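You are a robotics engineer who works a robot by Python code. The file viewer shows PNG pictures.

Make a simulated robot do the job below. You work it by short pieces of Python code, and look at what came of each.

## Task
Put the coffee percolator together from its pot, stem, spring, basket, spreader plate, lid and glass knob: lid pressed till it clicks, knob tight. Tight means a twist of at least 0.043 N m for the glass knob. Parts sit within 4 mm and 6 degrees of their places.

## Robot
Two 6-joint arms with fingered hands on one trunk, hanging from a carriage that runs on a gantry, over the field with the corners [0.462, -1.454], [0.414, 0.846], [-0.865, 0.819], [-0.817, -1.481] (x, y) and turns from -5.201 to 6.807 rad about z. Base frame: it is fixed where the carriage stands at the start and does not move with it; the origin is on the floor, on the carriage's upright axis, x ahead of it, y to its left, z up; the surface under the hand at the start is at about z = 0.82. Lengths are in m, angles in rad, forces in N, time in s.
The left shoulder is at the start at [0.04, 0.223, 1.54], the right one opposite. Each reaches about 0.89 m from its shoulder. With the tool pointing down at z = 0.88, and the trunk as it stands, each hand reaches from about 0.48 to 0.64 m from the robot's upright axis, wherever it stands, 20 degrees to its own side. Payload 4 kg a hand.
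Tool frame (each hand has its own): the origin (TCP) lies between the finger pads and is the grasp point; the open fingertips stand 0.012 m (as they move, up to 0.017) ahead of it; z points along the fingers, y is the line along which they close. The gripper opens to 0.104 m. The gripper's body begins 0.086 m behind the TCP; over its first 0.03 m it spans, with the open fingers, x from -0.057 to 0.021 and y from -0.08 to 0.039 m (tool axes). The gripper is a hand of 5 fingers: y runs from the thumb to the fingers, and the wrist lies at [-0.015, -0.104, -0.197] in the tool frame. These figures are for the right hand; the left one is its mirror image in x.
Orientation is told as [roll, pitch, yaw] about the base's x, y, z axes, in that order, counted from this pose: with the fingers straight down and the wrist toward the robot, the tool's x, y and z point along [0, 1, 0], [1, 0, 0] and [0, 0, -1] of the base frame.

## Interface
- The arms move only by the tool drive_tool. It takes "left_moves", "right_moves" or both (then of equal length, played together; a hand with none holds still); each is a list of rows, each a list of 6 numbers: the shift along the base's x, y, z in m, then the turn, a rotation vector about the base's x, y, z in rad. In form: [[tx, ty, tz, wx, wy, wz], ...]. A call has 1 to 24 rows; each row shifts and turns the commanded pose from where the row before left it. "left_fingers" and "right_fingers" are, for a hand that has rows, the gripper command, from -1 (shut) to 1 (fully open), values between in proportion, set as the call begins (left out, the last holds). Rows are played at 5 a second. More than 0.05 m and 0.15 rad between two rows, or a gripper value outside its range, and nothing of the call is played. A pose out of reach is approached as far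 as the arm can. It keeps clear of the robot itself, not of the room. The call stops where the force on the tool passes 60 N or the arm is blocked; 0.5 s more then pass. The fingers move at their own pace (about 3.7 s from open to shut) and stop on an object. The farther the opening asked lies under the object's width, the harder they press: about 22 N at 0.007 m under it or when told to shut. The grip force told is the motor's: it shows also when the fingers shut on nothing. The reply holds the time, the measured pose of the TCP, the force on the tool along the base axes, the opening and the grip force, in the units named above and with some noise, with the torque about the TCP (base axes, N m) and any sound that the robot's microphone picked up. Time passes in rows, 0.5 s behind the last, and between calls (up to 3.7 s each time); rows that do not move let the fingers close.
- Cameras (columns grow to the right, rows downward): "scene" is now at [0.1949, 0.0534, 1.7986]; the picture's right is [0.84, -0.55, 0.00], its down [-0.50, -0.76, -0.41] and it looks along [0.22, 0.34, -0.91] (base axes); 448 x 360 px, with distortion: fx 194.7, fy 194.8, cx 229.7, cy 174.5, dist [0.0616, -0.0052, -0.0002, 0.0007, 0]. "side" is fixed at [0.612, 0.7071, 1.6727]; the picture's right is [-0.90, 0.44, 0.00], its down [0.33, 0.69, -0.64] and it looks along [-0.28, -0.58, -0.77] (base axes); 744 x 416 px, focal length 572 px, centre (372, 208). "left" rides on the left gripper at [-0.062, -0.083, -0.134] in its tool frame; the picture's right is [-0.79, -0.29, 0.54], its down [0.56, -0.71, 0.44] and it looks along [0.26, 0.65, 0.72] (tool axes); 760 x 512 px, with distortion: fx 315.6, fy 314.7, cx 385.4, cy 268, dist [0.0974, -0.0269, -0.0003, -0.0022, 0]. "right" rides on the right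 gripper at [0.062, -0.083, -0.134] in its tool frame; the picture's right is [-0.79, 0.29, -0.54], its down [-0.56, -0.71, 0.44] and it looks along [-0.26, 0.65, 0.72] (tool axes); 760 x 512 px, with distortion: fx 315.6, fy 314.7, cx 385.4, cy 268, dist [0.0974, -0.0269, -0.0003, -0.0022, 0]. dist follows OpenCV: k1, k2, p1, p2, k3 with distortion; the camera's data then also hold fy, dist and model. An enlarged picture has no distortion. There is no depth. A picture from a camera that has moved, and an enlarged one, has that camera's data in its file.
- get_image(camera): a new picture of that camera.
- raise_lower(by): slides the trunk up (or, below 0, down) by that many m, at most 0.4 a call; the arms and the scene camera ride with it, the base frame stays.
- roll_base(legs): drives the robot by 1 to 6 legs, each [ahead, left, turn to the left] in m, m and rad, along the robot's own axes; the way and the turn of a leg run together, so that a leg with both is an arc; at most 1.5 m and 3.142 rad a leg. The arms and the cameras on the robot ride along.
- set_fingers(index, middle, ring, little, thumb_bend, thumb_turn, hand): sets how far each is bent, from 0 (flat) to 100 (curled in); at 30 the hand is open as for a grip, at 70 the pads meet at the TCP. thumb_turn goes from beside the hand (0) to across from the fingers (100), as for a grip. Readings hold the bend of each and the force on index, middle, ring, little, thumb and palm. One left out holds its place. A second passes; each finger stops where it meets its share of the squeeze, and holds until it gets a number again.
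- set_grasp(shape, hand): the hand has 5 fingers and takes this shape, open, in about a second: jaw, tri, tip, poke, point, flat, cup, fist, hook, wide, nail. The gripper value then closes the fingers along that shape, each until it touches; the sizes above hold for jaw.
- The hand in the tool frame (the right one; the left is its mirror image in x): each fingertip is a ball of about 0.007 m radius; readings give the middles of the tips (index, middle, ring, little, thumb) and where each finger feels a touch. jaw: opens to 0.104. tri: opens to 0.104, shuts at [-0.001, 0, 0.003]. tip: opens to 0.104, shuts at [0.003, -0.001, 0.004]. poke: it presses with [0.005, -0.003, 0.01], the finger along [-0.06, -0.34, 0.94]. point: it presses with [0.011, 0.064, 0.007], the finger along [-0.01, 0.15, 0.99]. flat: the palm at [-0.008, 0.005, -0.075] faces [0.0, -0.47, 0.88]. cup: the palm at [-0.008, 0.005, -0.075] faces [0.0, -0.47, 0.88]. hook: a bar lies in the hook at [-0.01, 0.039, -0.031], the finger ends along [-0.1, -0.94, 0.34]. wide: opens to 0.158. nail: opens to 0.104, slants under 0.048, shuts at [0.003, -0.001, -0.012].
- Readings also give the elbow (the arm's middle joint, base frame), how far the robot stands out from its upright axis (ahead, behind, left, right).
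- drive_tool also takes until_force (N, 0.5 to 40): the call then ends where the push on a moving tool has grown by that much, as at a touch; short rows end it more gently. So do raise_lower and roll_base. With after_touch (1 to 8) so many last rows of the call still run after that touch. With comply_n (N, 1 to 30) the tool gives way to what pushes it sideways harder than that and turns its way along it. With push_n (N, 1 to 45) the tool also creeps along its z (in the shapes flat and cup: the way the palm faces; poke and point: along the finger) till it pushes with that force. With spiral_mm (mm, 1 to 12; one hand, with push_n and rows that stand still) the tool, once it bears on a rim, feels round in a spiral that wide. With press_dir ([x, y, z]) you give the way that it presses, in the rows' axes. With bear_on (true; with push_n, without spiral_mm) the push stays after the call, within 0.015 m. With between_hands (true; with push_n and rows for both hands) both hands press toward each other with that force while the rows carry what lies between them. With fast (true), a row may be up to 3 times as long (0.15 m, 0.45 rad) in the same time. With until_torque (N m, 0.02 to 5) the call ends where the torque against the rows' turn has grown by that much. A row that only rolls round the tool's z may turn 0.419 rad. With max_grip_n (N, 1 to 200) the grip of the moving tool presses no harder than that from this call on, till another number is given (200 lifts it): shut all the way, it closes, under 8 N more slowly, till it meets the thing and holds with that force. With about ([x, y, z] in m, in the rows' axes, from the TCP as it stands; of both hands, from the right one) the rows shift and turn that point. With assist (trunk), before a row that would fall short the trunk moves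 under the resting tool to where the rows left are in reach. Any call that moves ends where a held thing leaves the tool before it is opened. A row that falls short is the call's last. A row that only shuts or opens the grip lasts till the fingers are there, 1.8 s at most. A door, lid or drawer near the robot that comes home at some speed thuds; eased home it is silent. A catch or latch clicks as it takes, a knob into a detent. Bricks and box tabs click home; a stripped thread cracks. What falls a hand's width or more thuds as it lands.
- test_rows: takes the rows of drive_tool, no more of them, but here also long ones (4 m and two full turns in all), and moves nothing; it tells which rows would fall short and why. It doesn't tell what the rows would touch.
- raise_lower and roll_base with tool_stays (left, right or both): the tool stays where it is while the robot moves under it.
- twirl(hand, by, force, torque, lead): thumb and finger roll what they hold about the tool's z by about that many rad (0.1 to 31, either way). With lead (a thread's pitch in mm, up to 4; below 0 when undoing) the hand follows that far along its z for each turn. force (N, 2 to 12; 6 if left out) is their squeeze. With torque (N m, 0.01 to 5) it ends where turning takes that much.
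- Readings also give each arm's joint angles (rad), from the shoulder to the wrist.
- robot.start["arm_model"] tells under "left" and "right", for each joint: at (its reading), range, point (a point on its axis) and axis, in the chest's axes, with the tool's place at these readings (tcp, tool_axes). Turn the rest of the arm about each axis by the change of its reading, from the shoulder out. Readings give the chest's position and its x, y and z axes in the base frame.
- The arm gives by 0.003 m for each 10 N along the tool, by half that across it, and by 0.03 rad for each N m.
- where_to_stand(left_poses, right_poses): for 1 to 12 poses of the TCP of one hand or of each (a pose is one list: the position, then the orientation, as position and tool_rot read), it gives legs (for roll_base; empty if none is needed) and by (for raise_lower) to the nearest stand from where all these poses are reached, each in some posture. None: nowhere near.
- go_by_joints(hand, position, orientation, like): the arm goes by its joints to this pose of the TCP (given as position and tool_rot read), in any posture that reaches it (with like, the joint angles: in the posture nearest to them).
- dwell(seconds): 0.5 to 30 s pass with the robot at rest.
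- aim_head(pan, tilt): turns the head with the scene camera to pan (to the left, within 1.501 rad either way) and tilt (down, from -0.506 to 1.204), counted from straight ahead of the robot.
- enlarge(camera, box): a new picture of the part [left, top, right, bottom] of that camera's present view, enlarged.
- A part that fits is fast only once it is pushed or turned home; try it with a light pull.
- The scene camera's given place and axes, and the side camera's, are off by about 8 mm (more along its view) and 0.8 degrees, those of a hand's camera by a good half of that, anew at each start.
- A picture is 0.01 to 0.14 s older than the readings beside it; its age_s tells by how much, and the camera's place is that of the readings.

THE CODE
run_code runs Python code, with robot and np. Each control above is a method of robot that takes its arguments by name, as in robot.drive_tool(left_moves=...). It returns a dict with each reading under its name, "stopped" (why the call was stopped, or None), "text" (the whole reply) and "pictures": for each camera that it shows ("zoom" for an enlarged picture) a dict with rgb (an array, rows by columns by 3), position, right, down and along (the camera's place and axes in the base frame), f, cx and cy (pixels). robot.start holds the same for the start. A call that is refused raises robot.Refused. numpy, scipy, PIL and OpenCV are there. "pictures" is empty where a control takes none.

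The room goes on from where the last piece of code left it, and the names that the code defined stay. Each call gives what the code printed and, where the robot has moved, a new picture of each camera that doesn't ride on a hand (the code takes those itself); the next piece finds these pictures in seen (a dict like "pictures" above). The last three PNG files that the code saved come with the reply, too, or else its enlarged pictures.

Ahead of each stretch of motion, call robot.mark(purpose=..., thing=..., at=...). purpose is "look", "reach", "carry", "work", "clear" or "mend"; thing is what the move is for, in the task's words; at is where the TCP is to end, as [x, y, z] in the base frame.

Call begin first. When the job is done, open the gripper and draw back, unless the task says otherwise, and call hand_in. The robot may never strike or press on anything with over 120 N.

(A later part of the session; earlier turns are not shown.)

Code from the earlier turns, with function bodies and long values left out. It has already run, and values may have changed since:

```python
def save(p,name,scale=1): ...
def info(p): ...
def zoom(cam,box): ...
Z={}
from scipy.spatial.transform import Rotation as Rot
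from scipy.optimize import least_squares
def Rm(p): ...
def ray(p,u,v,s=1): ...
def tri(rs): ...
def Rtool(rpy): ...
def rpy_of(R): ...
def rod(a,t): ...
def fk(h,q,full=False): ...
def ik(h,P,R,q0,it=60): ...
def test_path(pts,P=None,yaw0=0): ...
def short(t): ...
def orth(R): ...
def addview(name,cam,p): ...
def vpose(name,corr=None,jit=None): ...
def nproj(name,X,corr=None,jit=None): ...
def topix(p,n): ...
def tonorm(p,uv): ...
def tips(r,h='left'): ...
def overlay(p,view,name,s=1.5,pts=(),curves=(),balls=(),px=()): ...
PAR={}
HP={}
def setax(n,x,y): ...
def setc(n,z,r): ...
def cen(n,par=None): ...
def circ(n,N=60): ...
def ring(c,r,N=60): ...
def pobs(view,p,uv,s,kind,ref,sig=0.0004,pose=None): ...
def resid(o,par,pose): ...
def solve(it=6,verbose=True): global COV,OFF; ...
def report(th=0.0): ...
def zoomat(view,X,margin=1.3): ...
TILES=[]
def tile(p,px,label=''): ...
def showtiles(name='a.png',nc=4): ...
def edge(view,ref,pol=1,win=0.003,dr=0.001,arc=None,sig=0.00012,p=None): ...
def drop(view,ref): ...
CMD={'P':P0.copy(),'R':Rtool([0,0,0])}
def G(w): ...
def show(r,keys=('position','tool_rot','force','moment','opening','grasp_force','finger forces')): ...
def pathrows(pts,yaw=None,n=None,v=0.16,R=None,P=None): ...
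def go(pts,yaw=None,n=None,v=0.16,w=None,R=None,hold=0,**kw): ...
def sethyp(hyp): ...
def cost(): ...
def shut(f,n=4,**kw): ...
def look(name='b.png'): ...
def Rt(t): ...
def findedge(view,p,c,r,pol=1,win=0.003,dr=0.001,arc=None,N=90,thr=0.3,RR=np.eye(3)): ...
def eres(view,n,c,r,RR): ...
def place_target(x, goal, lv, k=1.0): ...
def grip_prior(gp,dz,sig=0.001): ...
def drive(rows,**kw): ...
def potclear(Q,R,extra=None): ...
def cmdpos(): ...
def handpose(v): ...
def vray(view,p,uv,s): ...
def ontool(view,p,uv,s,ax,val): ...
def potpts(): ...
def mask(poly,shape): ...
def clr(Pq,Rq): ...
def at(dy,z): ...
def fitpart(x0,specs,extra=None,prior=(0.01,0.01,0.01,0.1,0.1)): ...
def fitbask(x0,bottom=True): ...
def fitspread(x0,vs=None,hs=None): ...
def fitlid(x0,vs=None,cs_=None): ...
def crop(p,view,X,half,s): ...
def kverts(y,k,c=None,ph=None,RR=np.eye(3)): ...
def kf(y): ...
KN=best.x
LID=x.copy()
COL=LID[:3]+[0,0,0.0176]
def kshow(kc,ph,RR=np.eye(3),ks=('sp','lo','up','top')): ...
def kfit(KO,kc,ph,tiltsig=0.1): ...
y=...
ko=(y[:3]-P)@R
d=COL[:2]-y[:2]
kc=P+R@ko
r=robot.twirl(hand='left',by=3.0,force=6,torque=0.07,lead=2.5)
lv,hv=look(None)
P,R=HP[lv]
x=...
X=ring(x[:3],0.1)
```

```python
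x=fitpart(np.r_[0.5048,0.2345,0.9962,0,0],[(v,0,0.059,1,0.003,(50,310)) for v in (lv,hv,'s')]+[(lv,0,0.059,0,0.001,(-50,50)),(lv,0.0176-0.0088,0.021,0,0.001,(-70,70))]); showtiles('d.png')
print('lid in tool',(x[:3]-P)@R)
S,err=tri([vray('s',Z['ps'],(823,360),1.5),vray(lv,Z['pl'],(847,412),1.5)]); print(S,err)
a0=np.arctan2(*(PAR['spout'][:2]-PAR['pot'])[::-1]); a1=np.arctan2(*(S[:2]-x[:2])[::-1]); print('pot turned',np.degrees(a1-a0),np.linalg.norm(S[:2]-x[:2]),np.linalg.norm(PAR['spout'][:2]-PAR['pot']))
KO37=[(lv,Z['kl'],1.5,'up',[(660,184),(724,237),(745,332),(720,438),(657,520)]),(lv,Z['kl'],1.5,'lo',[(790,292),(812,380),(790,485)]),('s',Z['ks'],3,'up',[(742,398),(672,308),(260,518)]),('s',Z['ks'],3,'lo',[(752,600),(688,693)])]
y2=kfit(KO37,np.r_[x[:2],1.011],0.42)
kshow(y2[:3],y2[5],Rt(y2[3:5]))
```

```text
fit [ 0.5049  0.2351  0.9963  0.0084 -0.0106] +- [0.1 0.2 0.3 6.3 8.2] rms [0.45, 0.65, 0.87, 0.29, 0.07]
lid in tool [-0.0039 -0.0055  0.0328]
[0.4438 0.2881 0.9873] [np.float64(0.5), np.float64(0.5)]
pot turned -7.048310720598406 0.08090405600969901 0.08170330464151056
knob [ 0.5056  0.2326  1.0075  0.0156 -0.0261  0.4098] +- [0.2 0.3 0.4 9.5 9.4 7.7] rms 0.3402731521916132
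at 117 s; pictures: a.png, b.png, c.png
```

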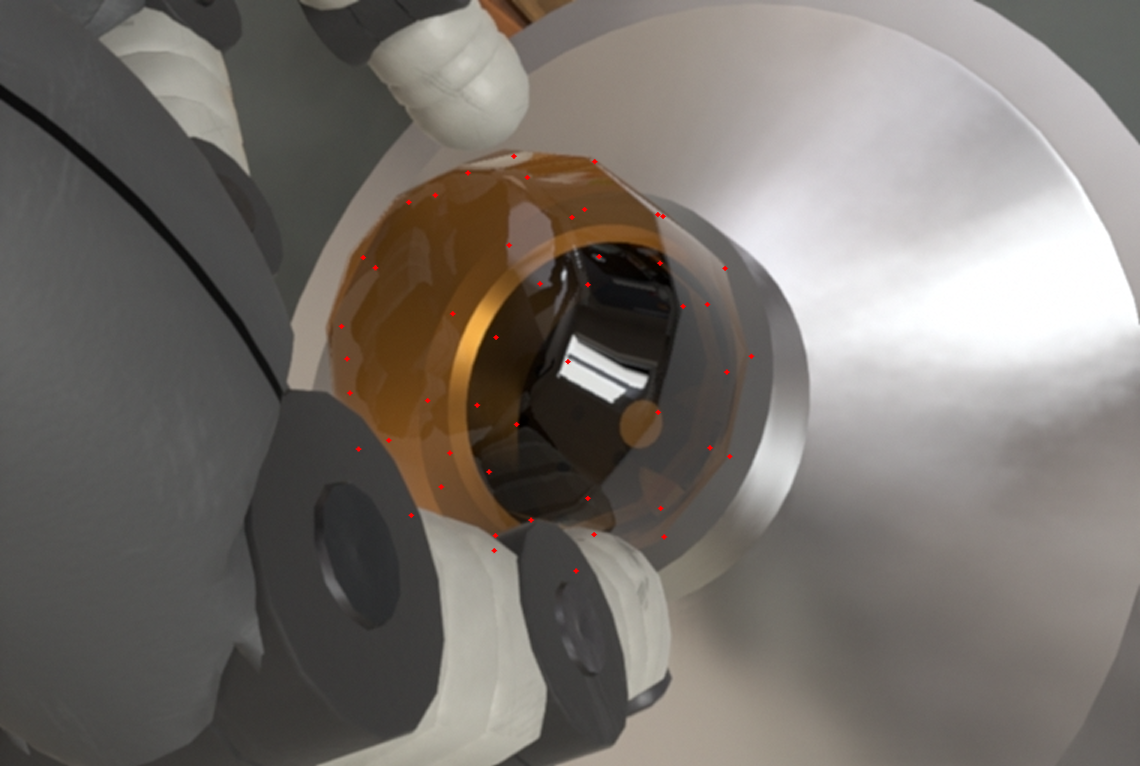

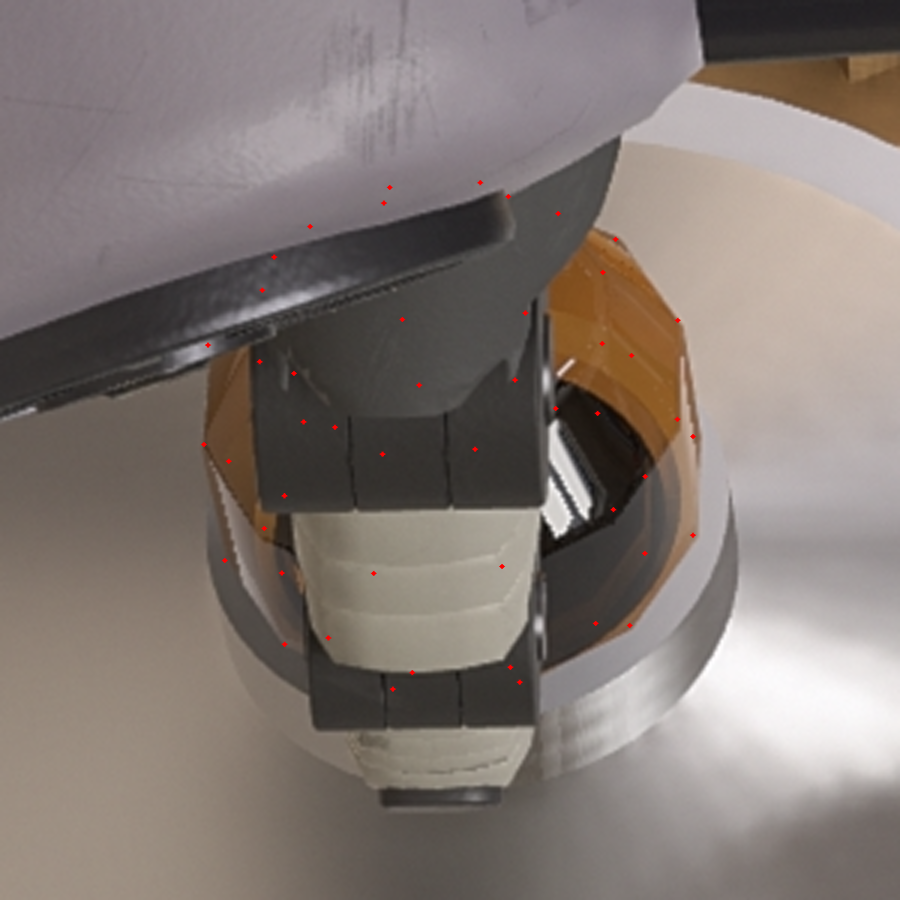

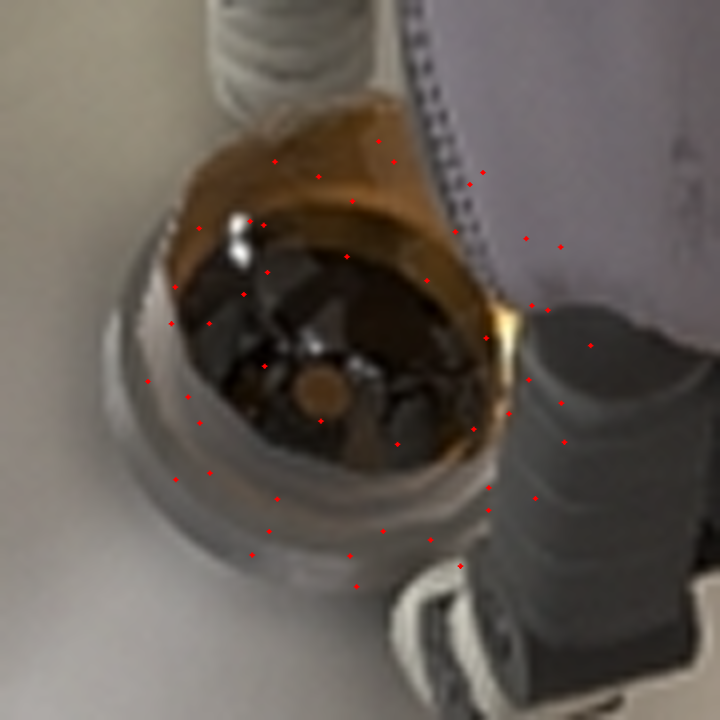

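View /workdir/runs/start0/d.png

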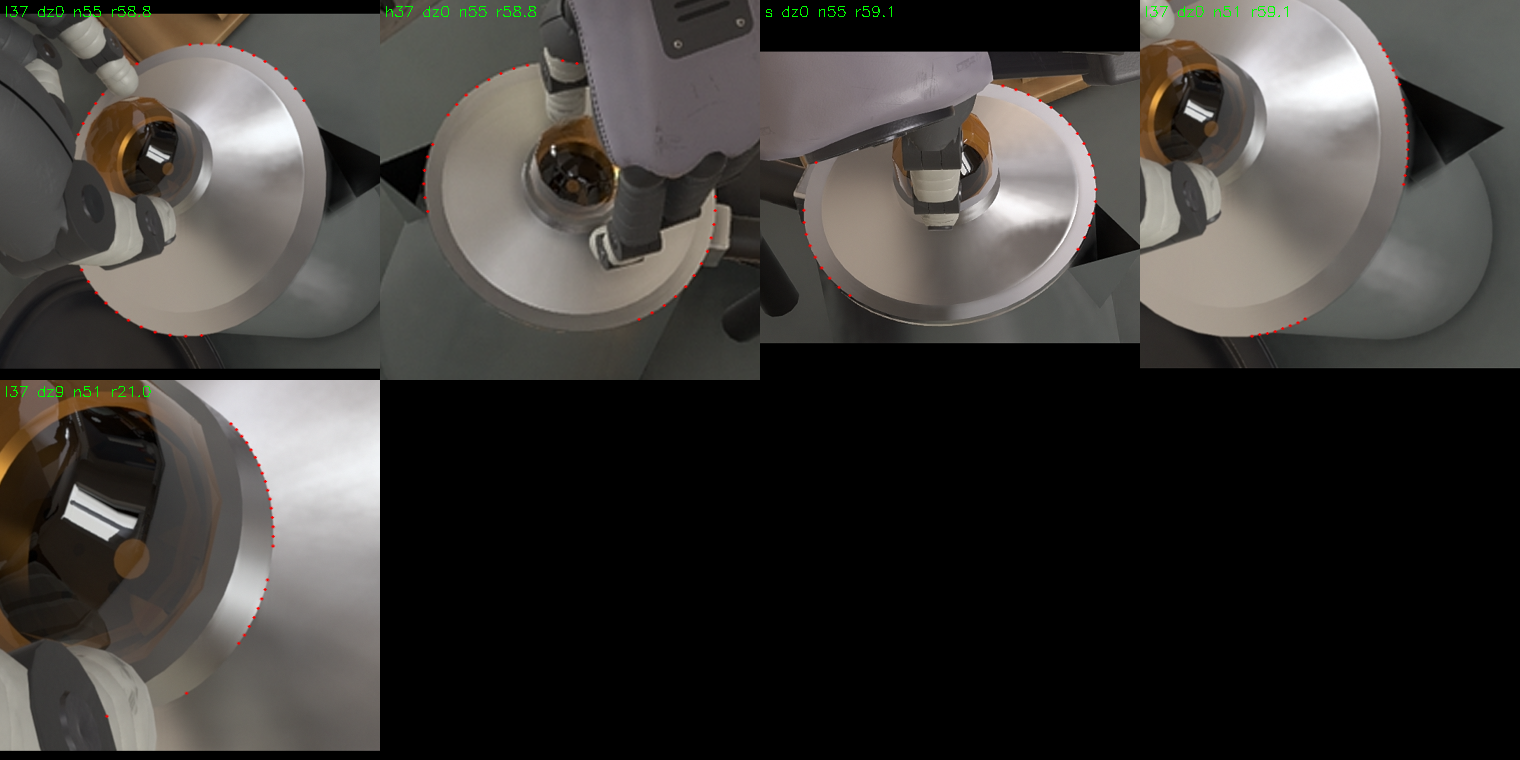

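```python
def lidnow(x0):
    return fitpart(np.r_[x0[:2],0.9962,0,0],[(v,0,0.059,1,0.005,(50,310)) for v in (hv,'s')],prior=(.01,.01,.002,.01,.01))
def lidin(v,x0):
    sp=[(v,0,0.059,1,0.003,(50,310))]
    a=fitpart(np.r_[x0[:2],0.9962,0,0],sp,prior=(.01,.01,.0001,.002,.002))
    return a
x=lidnow(x); xl=lidin(lv,x); xs_=lidin('s',x); TILES.clear()
def kdepth(KO,xy,ph):
    def f(y):
        o=[]
        for v,p,s,k,uv in KO:
            n=nproj(v,kverts(KN,k,np.r_[xy,y[0]],y[1])); dist=np.linalg.norm(vpose(v)[0]-COL)
            for m in tonorm(p,np.array(uv)/s): d=n-m; o.append(d[np.linalg.norm(d,axis=1).argmin()]*dist*1000)
        return np.concatenate(o)
    s=min((least_squares(f,[1.011,ph+d],x_scale=[1e-3,0.05]) for d in (-0.2,-0.1,0,0.1,0.2)),key=lambda s:s.cost)
    print('knob bottom below collar top (mm)',round(1000*(1.0138-s.x[0]),2),'phase',round(s.x[1],3),'rms',round(np.std(s.fun),2)); return s.x
kdepth(KO37[:2],xl[:2],0.42); kdepth(KO37[2:],xs_[:2],0.42)
print('in tool',(xl[:3]-P)@R,(x[:3]-P)@R,'cmd',)
CMD['R']=Rtool([0,0,r['left_tool_rot'][2]]); CMD['P']=cmdpos(); print(CMD['P'],P)
print(short(robot.test_rows(left_moves=[[0,0,0,0,0,-0.3]]*6)['text']))
```

```text
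fit [ 0.5059  0.236   0.9961 -0.0012 -0.0015] +- [0.1 0.1 0.3 6.6 6.3] rms [0.2, 0.06]
fit [0.5047 0.2348 0.9962 0.0003 0.0001] +- [0.2 0.3 0.1 2.  2. ] rms [0.15]
fit [ 0.5059  0.2362  0.9962 -0.0001 -0.0001] +- [0.1 0.3 0.1 2.  1.9] rms [0.06]
knob bottom below collar top (mm) 2.31 phase 0.413 rms 0.58
knob bottom below collar top (mm) 1.73 phase 0.397 rms 0.32
in tool [-0.0041 -0.0052  0.0329] [-0.0032 -0.0067  0.033 ] cmd
[0.5083 0.23   1.03  ] [0.5073 0.2288 1.0291]
left hand would fall short: row 5, 6 (row 5: joint 6 at its end (1 is at the shoulder); short by 0.002 m and 0.175 rad; another posture of the arm reaches the last pose; with assist the robot looks for a place from which the rows are in reach)
at 117 s; pictures: scene, side, 552_zoom.png, 553_zoom.png, 554_zoom.png
```

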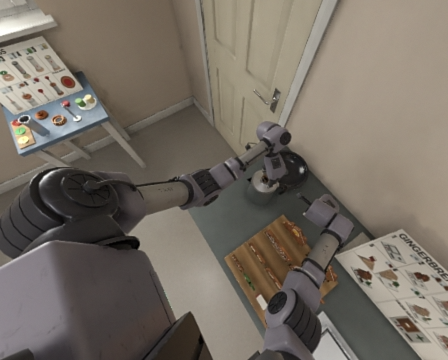

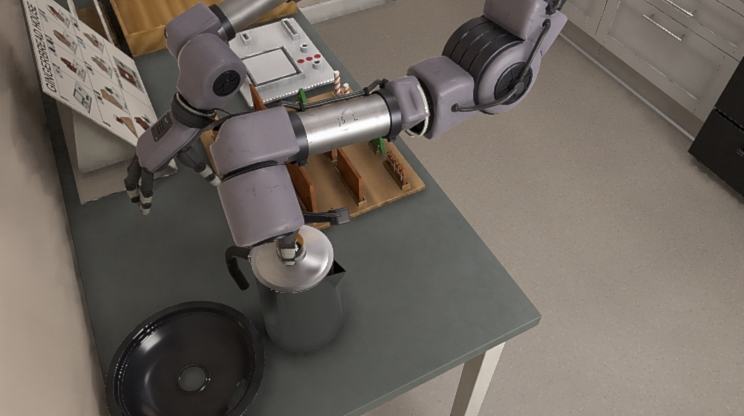

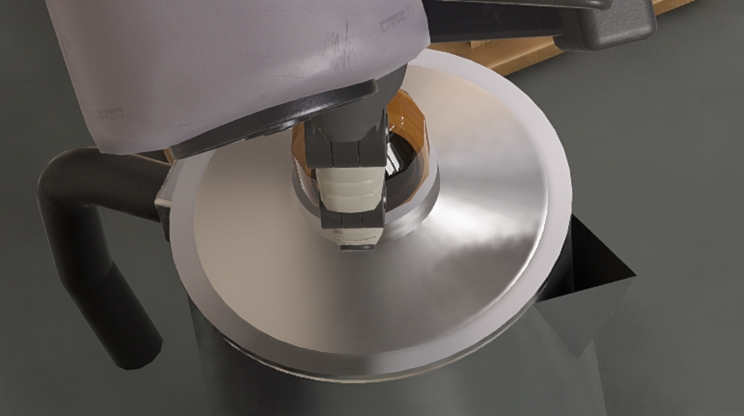

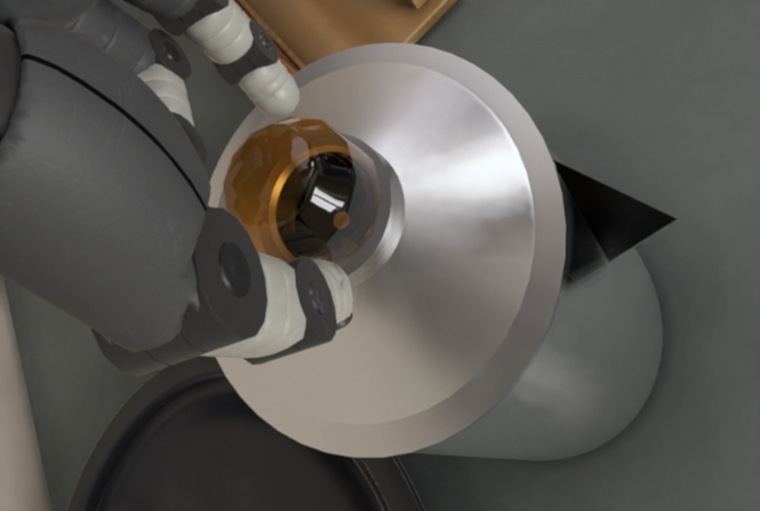

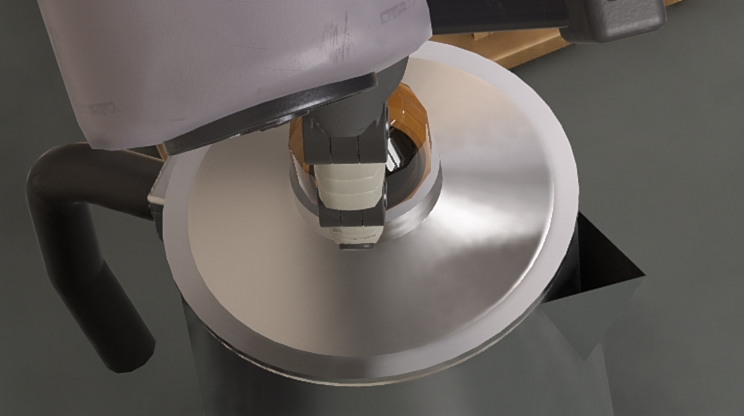

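```python
KA=np.array([-0.0035,-0.0012,0.0])
d=CMD['R']@np.array([-0.0005,-0.0040,0.0008])
r=drive([d*0.6,d*0.4]+[[0,0,0]]*4,left_fingers=-1,max_grip_n=5); print(r['left_fingertips'])
lv,hv=look(None); P,R=HP[lv]
x=lidnow(x); xl=lidin(lv,x); TILES.clear(); ka=(xl[:3]-P)@R; print('in tool',ka)
kshow(np.r_[xl[:2],1.0118],0.41,ks=('lo','up'))
```

```text
t 118.9 stopped: None | position [0.5082, 0.2335, 1.0284] | tool_rot [0.004, -0.001, -1.803] | force [0.2, -2.5, 0.5] | moment [-0.03, -0.01, 0.01] | opening 0.0328 | grasp_force 4.9 | finger forces [5.8, 0.0, 0.0, 0.0, 3.5, 0.0]
    left_mean force : [-0.64, -2.19, 0.15]
    left_touch : [[-0.0077, 0.0171, 0.0034], None, None, None, [-0.0016, -0.0195, 0.0028]]
    right_mean force : [-0.18, 0.04, -0.09]
    left joints allow a turn about the tool's z of : [1.222, -2.094]
[[-0.0073, 0.0223, 0.0043], [0.0099, -0.0038, -0.0548], [0.0271, -0.0056, -0.0632], [0.0416, -0.0087, -0.0681], [0.0005, -0.0253, 0.0035]]
view 38 cam-tcp diff [0.0018 0.0001 0.0006] [-0.0011  0.0003  0.0019] scene [0.1949 0.0533 1.7985]
fit [ 0.5058  0.2363  0.9963 -0.0018 -0.0021] +- [0.1 0.1 0.3 7.  6.5] rms [0.2, 0.07]
fit [ 0.5057  0.2355  0.9962 -0.      0.    ] +- [0.2 0.2 0.1 2.  2. ] rms [0.05]
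in tool [-0.003  -0.0015  0.0322]
at 119 s; pictures: scene, side, a.png, b.png, c.png
```

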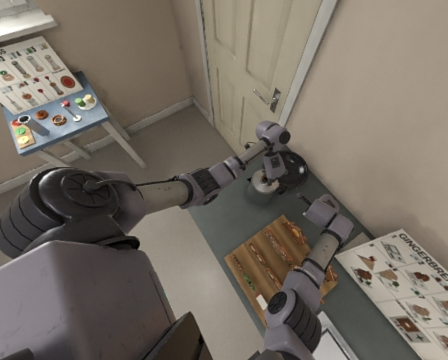

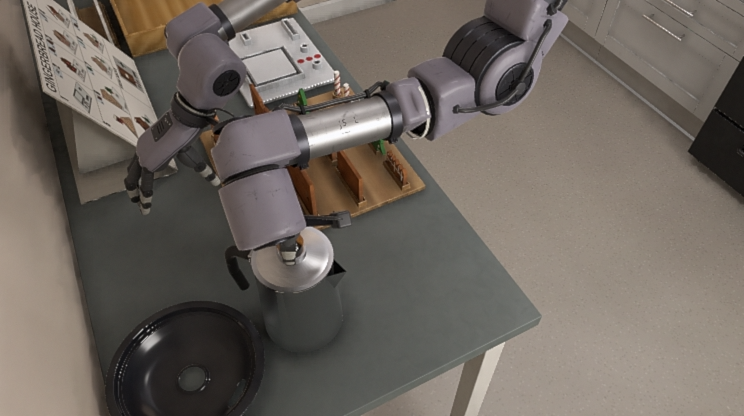

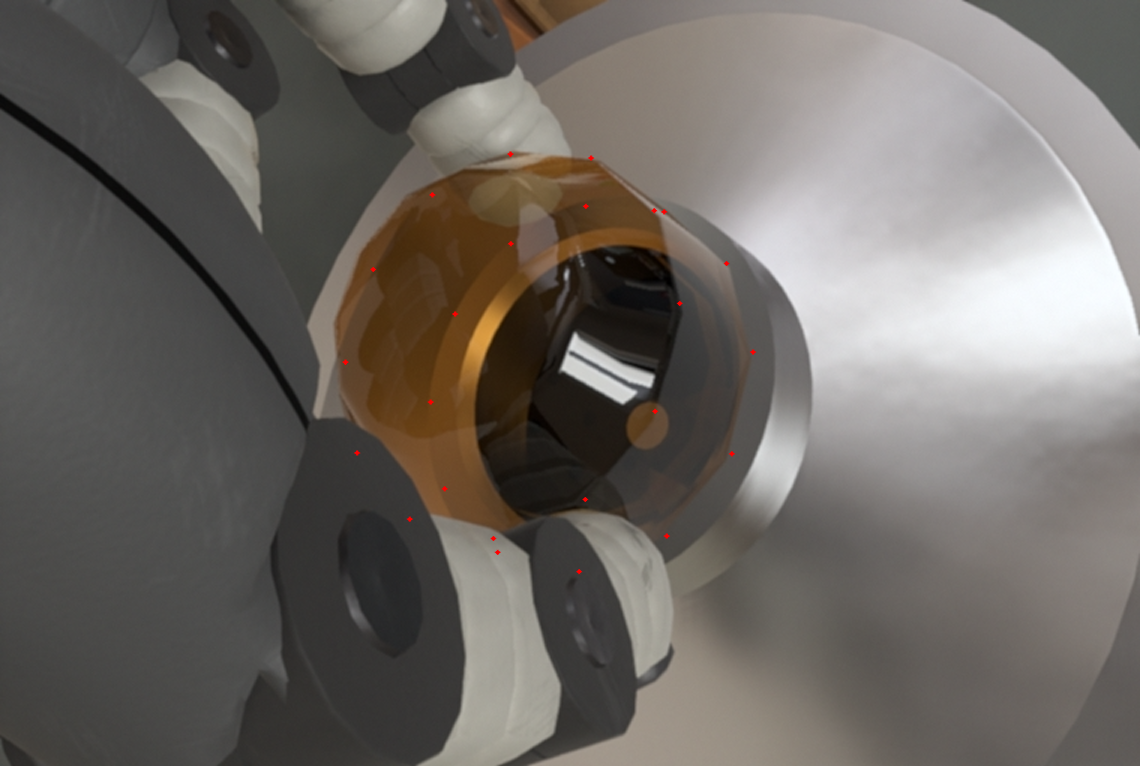

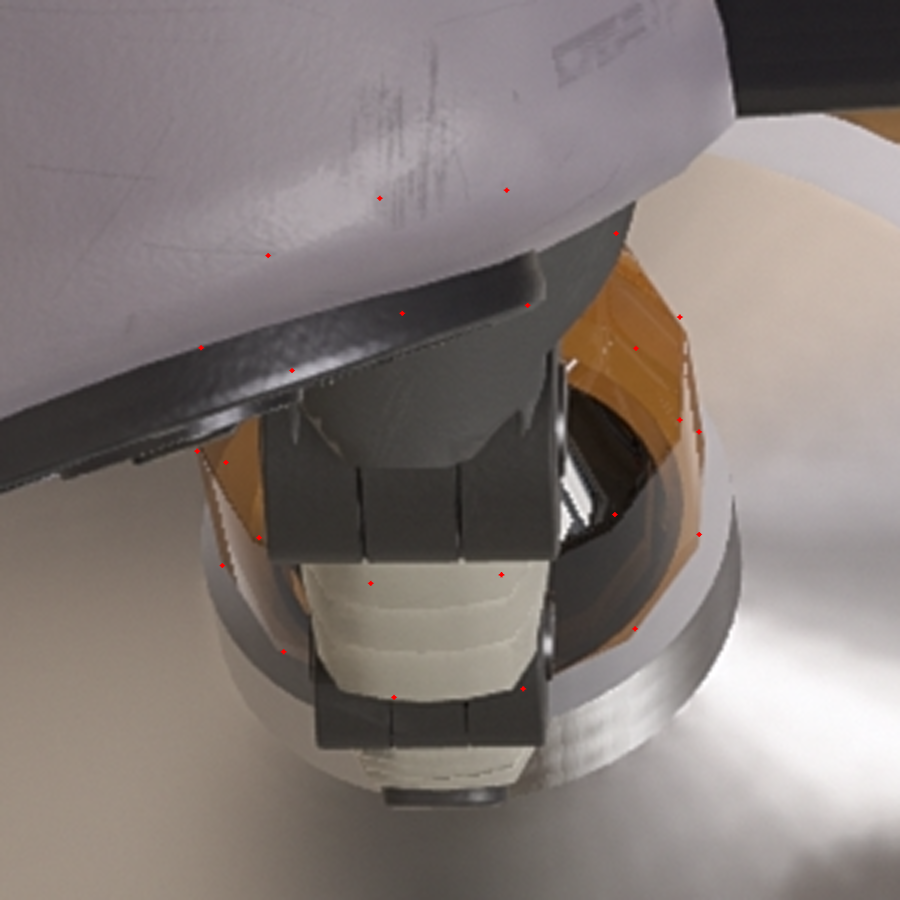

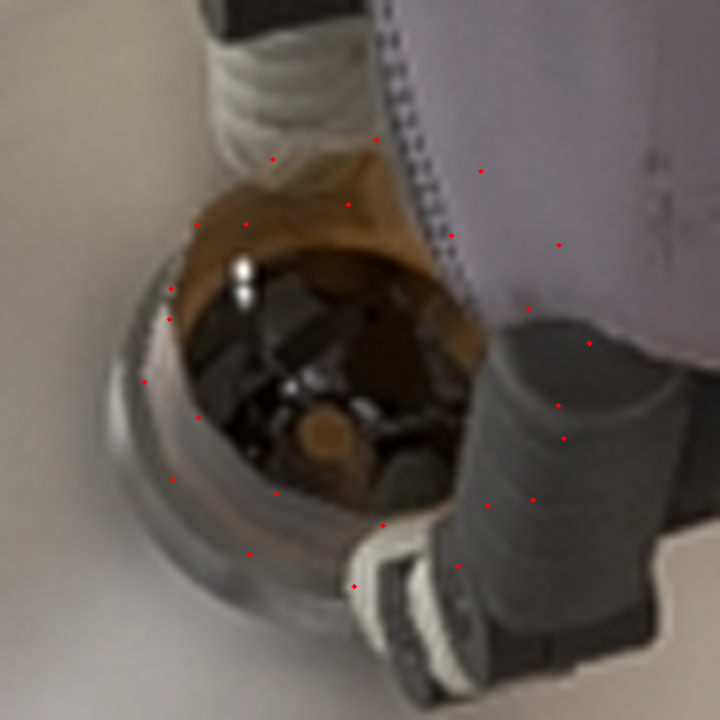

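```python
def turn(angs,first=(0,0,0),dz=-0.00045,ka=(-0.003,-0.0015,0),**kw):
    rows=np.array([[0,0,dz*a,0,0,-a] for a in angs]); rows[0,:3]+=first
    ab=CMD['R']@np.array(ka)
    r=robot.drive_tool(left_moves=rows.tolist(),about=[float(v) for v in ab],**kw); show(r)
    if r['stopped']: CMD['R']=Rtool([0,0,r['left_tool_rot'][2]]); CMD['P']=cmdpos()
    else:
        Rz=Rot.from_rotvec([0,0,-sum(angs)]).as_matrix(); CMD['P']=CMD['P']+ab+rows[:,:3].sum(0)-Rz@ab; CMD['R']=Rz@CMD['R']
    return r
r=turn([0.05,0.1]+[0.13]*6+[0.1,0.05],first=(-0.0002,-0.0006,-0.0005),until_torque=0.07); print(r['left_fingertips'],CMD['P'])
lv,hv=look(None); P,R=HP[lv]
xl=lidin(lv,x); TILES.clear(); ka=(xl[:3]-P)@R; print('in tool',ka)
kshow(np.r_[xl[:2],1.0113],0.41+r['left_tool_rot'][2]+1.803,ks=('lo','up'))
Z['pl']=zoomat(lv,ring(x[:3],0.1),1.1); overlay(Z['pl'],lv,'b.png',1.5,pts=[S])
```

```text
t 121.4 stopped: None | position [0.5046, 0.233, 1.0282] | tool_rot [0.003, -0.006, -2.889] | force [-2.0, 0.6, 0.4] | moment [-0.01, 0.0, 0.01] | opening 0.0323 | grasp_force 4.3 | finger forces [5.7, 0.1, 0.0, 0.0, 3.6, 0.0]
    left_touch : [[-0.0076, 0.0169, 0.0048], None, None, None, [-0.0002, -0.021, 0.0027]]
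    left joints allow a turn about the tool's z of : [0.175, -3.142]
[[-0.0078, 0.0215, 0.0045], [0.0096, -0.0028, -0.0565], [0.0277, -0.0043, -0.064], [0.0427, -0.008, -0.0694], [0.0001, -0.0267, 0.0025]] [0.5053 0.2323 1.0282]
view 39 cam-tcp diff [ 0.001  -0.0007  0.0006] [-0.001   0.0006  0.004 ] scene [0.1948 0.0534 1.7985]
fit [ 0.5052  0.2368  0.9962 -0.0002  0.0002] +- [0.3 0.3 0.1 2.  2. ] rms [0.19]
in tool [-0.0036 -0.0017  0.032 ]
at 122 s; pictures: scene, side, a.png, c.png, b.png
```

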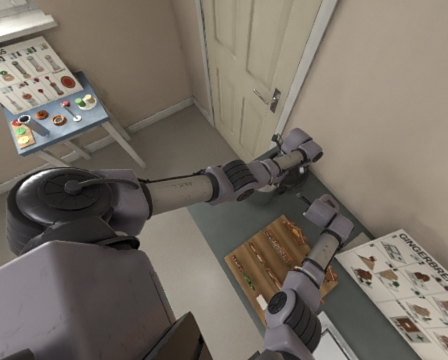

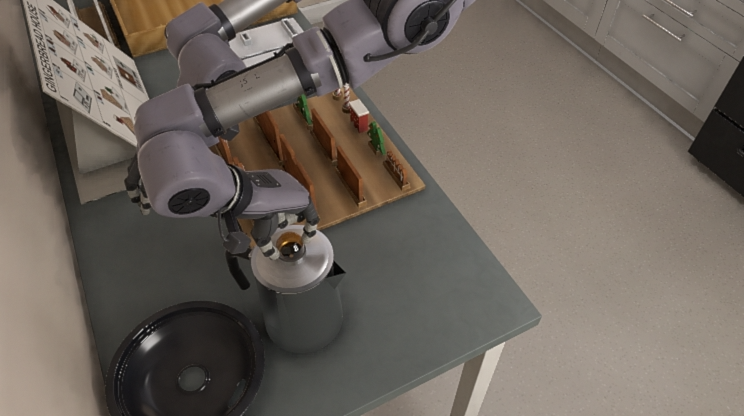

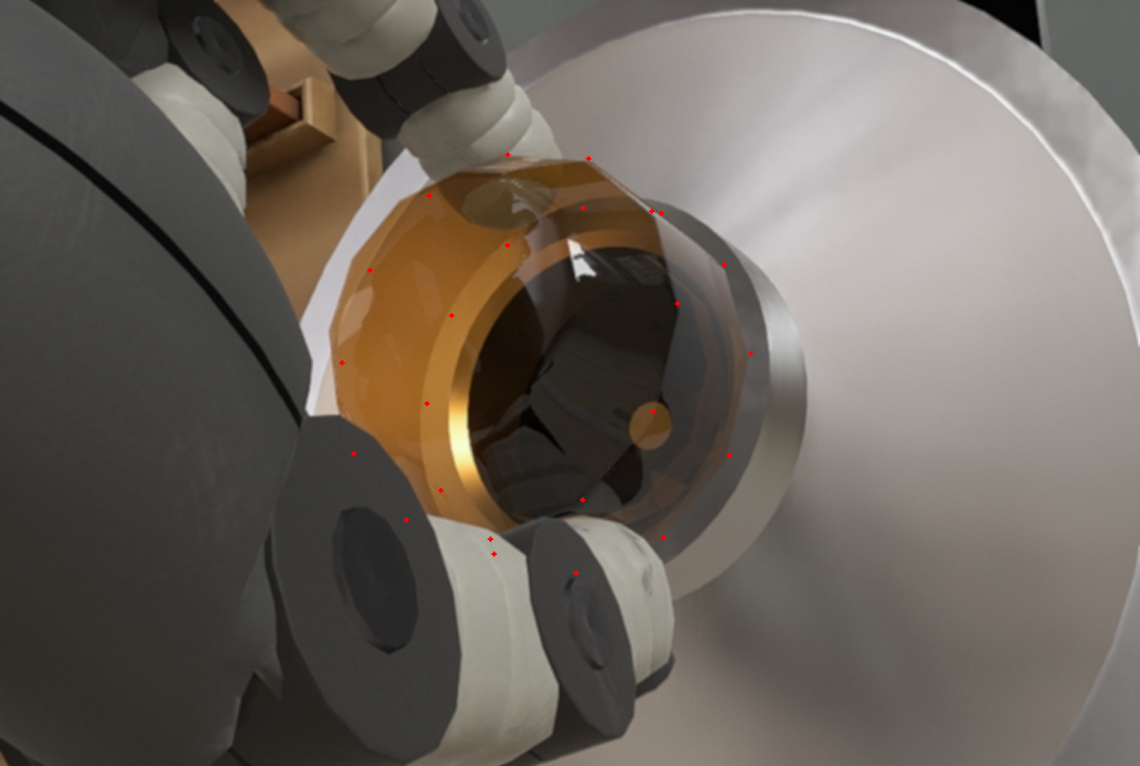

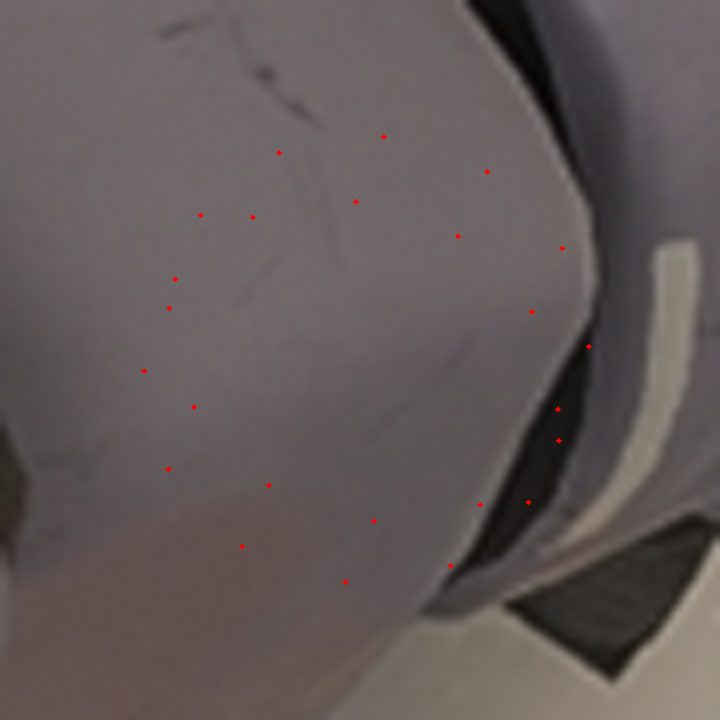

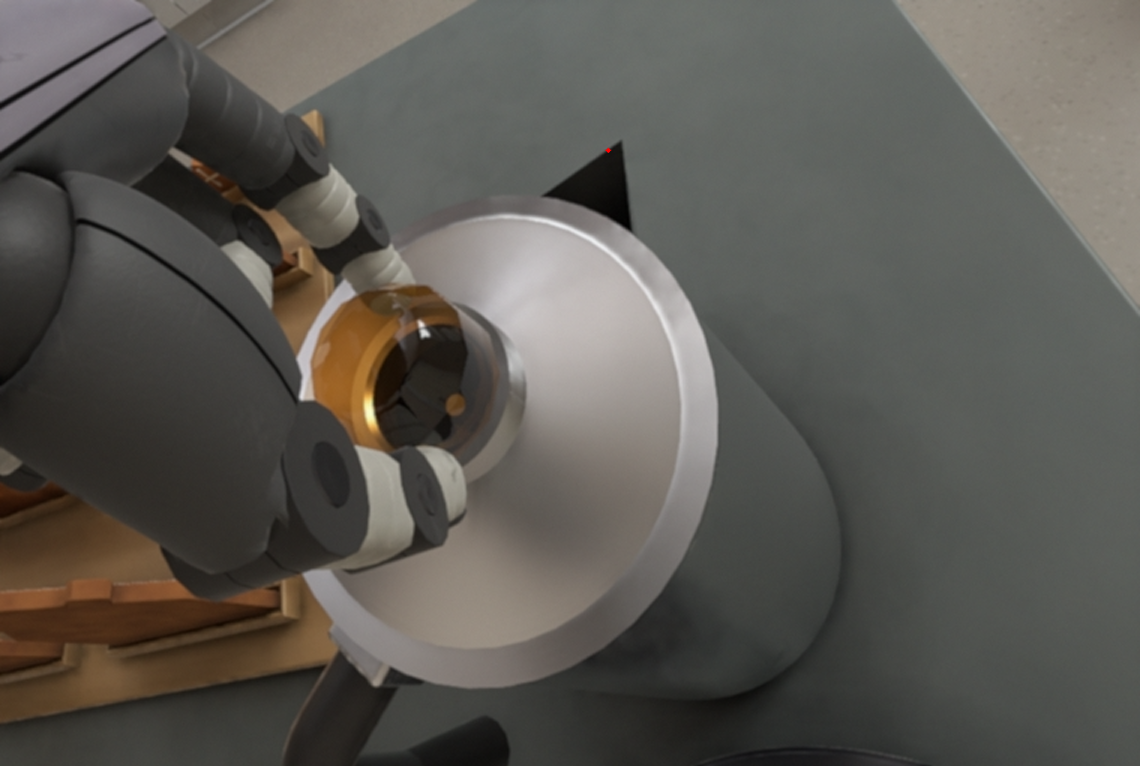

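```python
r=drive([[0,0,0]],left_fingers=G(0.052))
a=np.array([0.06,0.12]+[0.145]*16+[0.1,0.05]); a*=2.618/a.sum()
r=turn(list(-a),dz=0,ka=(-0.0033,-0.0017,0))
lv,hv=look(None); P,R=HP[lv]
x=lidnow(x); xl=lidin(lv,x); TILES.clear(); ka=(xl[:3]-P)@R; print('in tool',ka,CMD['P'])
PH=0.41-2.889+1.803
kshow(np.r_[xl[:2],1.0113],PH,ks=('lo','up'))
```

```text
t 123.1 stopped: None | position [0.505, 0.2322, 1.0288] | tool_rot [0.005, -0.004, -2.887] | force [0.5, 0.0, -0.8] | moment [0.01, -0.01, 0.0] | opening 0.0528 | grasp_force 0.1 | finger forces [0.1, 0.1, 0.1, 0.0, 0.1, 0.1]
    left_mean force : [-0.91, 0.26, 0.17]
    right_mean force : [-0.06, 0.21, -0.09]
    left joints allow a turn about the tool's z of : [0.175, -3.142]
t 127.6 stopped: None | position [0.5087, 0.2404, 1.0287] | tool_rot [0.002, -0.006, -0.268] | force [-0.2, 0.4, -0.3] | moment [0.0, 0.02, -0.02] | opening 0.0529 | grasp_force 0.0 | finger forces [0.1, 0.0, 0.0, 0.1, 0.0, 0.0]
    left joints allow a turn about the tool's z of : [2.793, -0.524]
view 40 cam-tcp diff [ 0.0002 -0.0019  0.0001] [-0.0001  0.0002  0.0012] scene [0.1949 0.0534 1.7986]
fit [ 0.5059  0.2374  0.9961 -0.0033 -0.0015] +- [0.1 0.2 0.5 8.5 6.8] rms [0.14, 0.08]
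fit [ 0.5064  0.2395  0.9962  0.0001 -0.0004] +- [0.3 0.2 0.1 2.  2. ] rms [0.35]
in tool [-0.0015 -0.0022  0.0324] [0.5086 0.2387 1.0282]
at 128 s; pictures: scene, side, a.png, b.png, c.png
```

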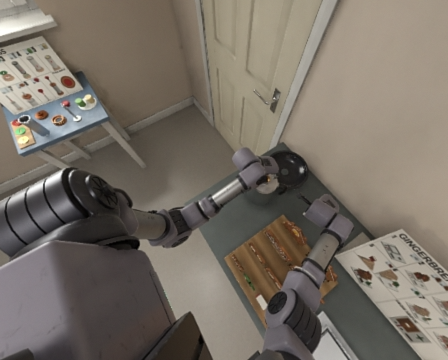

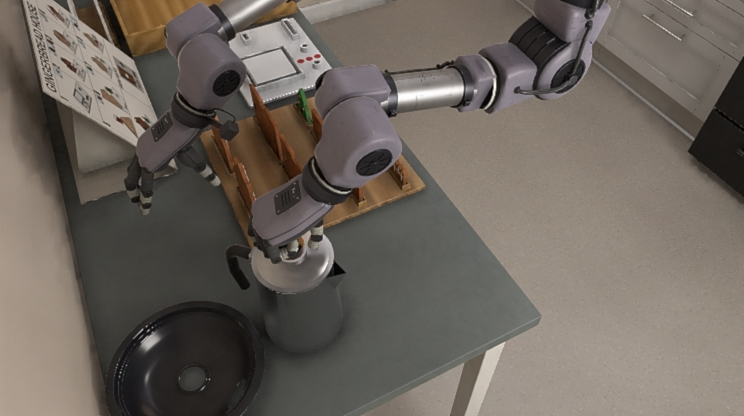

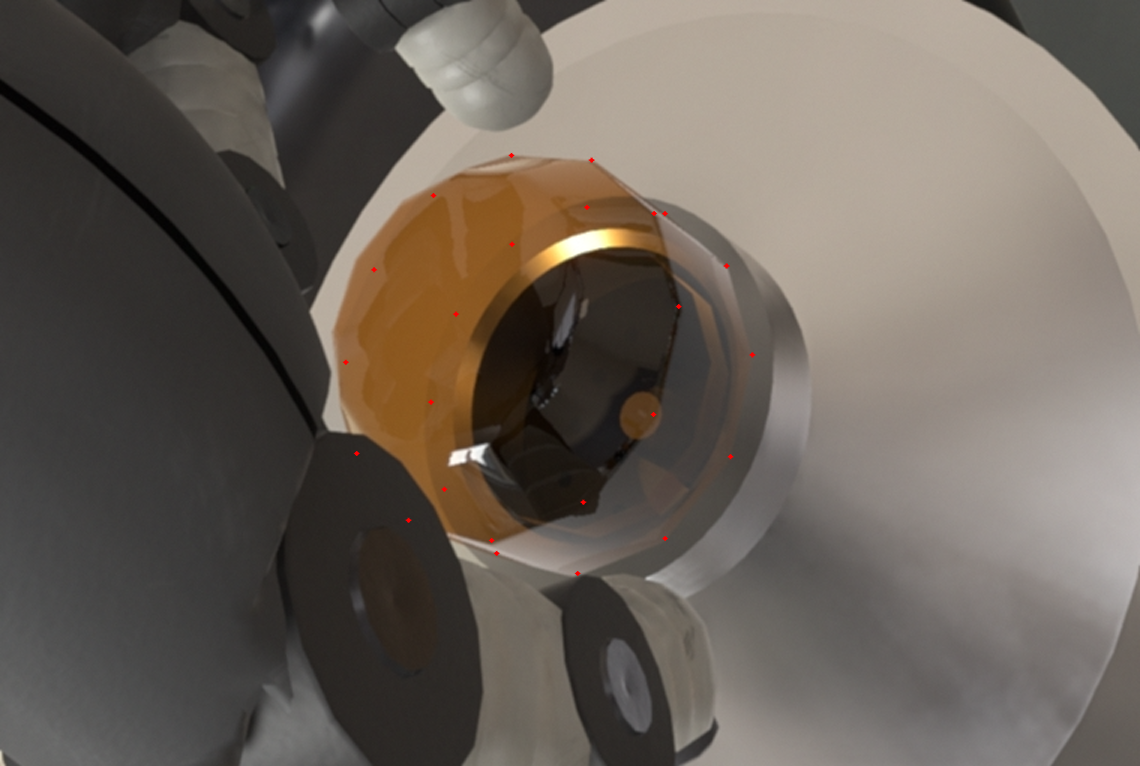

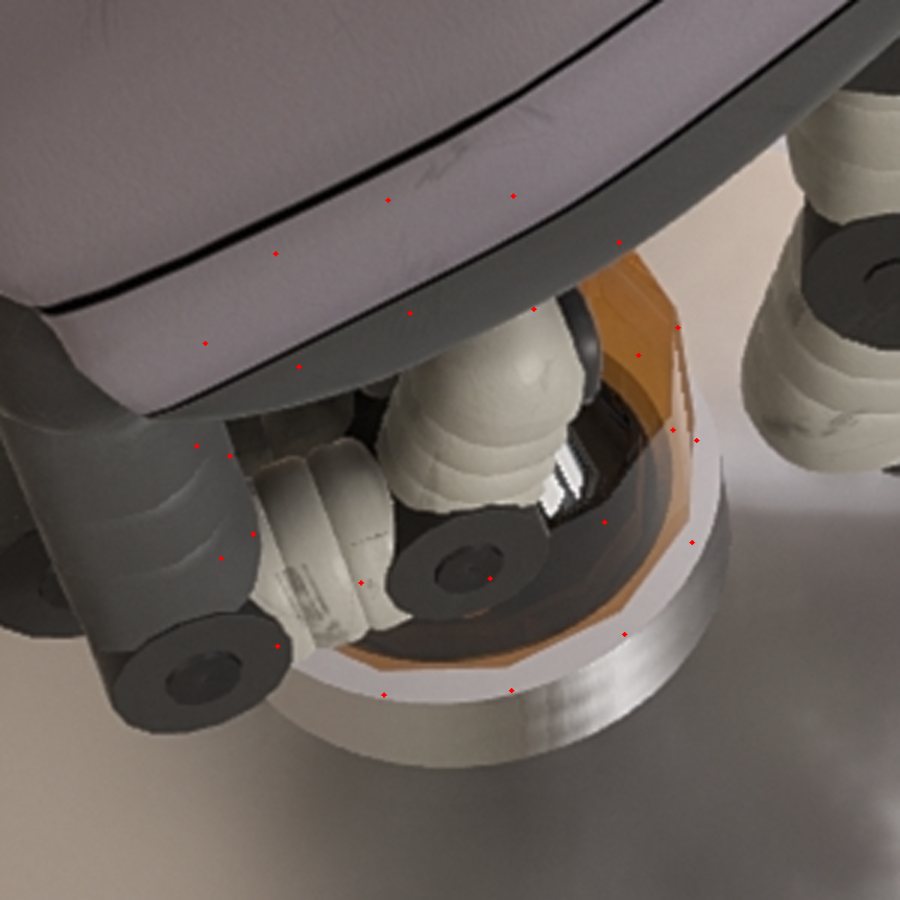

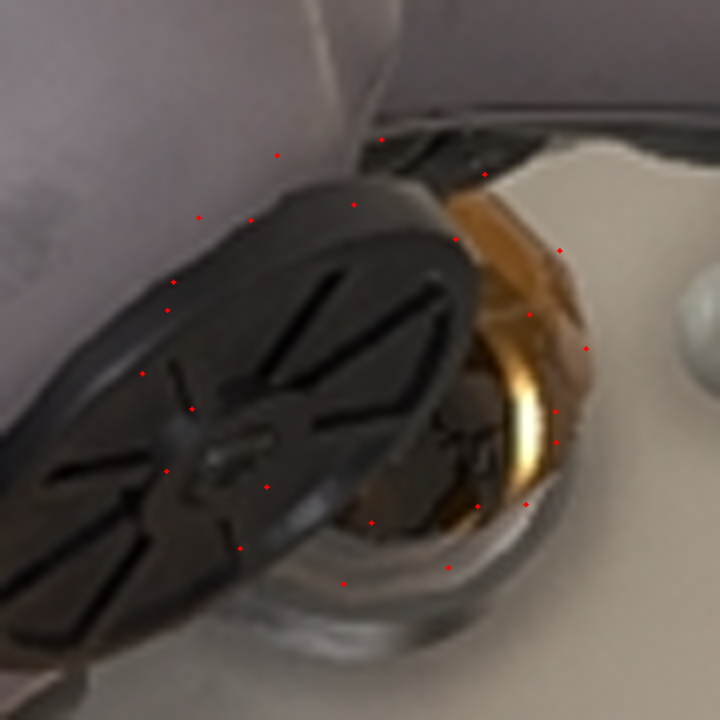

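```python
r=drive([[0.0002,0.0016,-0.0006]]+[[0,0,0]]*7,left_fingers=-1,max_grip_n=5); print(r['left_fingertips'])
ff=r['left_finger forces']
if ff[0]>1.5 and ff[4]>1.5:
    y0=r['left_tool_rot'][2]
    r=turn([0.06]+[0.11]*23,first=(0,0,-0.0005),ka=(-0.0033,-0.0019,0),until_torque=0.07); print(r['left_fingertips'],CMD['P'])
    lv,hv=look(None); P,R=HP[lv]
    xl=lidin(lv,x); TILES.clear(); ka=(xl[:3]-P)@R; print('in tool',ka)
    PH2=PH+r['left_tool_rot'][2]-y0
    kshow(np.r_[xl[:2],1.0103],PH2,ks=('lo','up'))
    Z['pl']=zoomat(lv,ring(x[:3],0.1),1.1); overlay(Z['pl'],lv,'c.png',1.2,pts=[S])
```

```text
t 129.6 stopped: None | position [0.5105, 0.2393, 1.0274] | tool_rot [0.002, -0.006, -0.269] | force [0.5, 0.2, -1.2] | moment [0.02, -0.03, -0.02] | opening 0.0317 | grasp_force 2.8 | finger forces [4.3, 0.1, 0.0, 0.1, 3.5, 0.0]
    left_mean force : [0.33, -0.49, 0.04]
    left_touch : [[-0.0066, 0.0157, 0.0042], None, None, None, [-0.0012, -0.0218, 0.0029]]
    right_mean force : [-0.19, 0.08, 0.13]
    left joints allow a turn about the tool's z of : [2.793, -0.698]
[[-0.007, 0.0196, 0.0033], [0.0103, -0.0039, -0.0547], [0.0258, -0.0065, -0.0613], [0.0419, -0.0087, -0.0684], [-0.0002, -0.0282, 0.003]]
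t 135.1 stopped: stopped in row 24 (left hand): the torque grew by the amount asked; the commanded pose is now the measured one | position [0.5069, 0.2349, 1.0263] | tool_rot [0.01, -0.003, -2.774] | force [0.6, 1.6, 0.9] | moment [-0.02, -0.02, 0.06] | opening 0.0321 | grasp_force 4.6 | finger forces [4.9, 0.0, 0.0, 0.1, 5.8, 0.0]
    left_touch : [[-0.0071, 0.0143, 0.0042], None, None, None, [0.0002, -0.0229, 0.0034]]
    left joints allow a turn about the tool's z of : [0.175, -3.142]
    stopped in row 24 (left hand) : the torque grew by the amount asked; the commanded pose is now the measured one
[[-0.0069, 0.0191, 0.0039], [0.0102, -0.0025, -0.0574], [0.0274, -0.0044, -0.0637], [0.0431, -0.0073, -0.0689], [-0.0002, -0.0282, 0.003]] [0.5066 0.2349 1.0264]
view 41 cam-tcp diff [0.0005 0.0001 0.0002] [0.0007 0.0021 0.002 ] scene [0.1949 0.0534 1.7985]
fit [ 0.5092  0.2393  0.9962 -0.0004  0.0003] +- [0.3 0.4 0.1 2.  2. ] rms [0.32]
in tool [-0.0036 -0.0039  0.03  ]
at 135 s; pictures: scene, side, a.png, b.png, c.png
```

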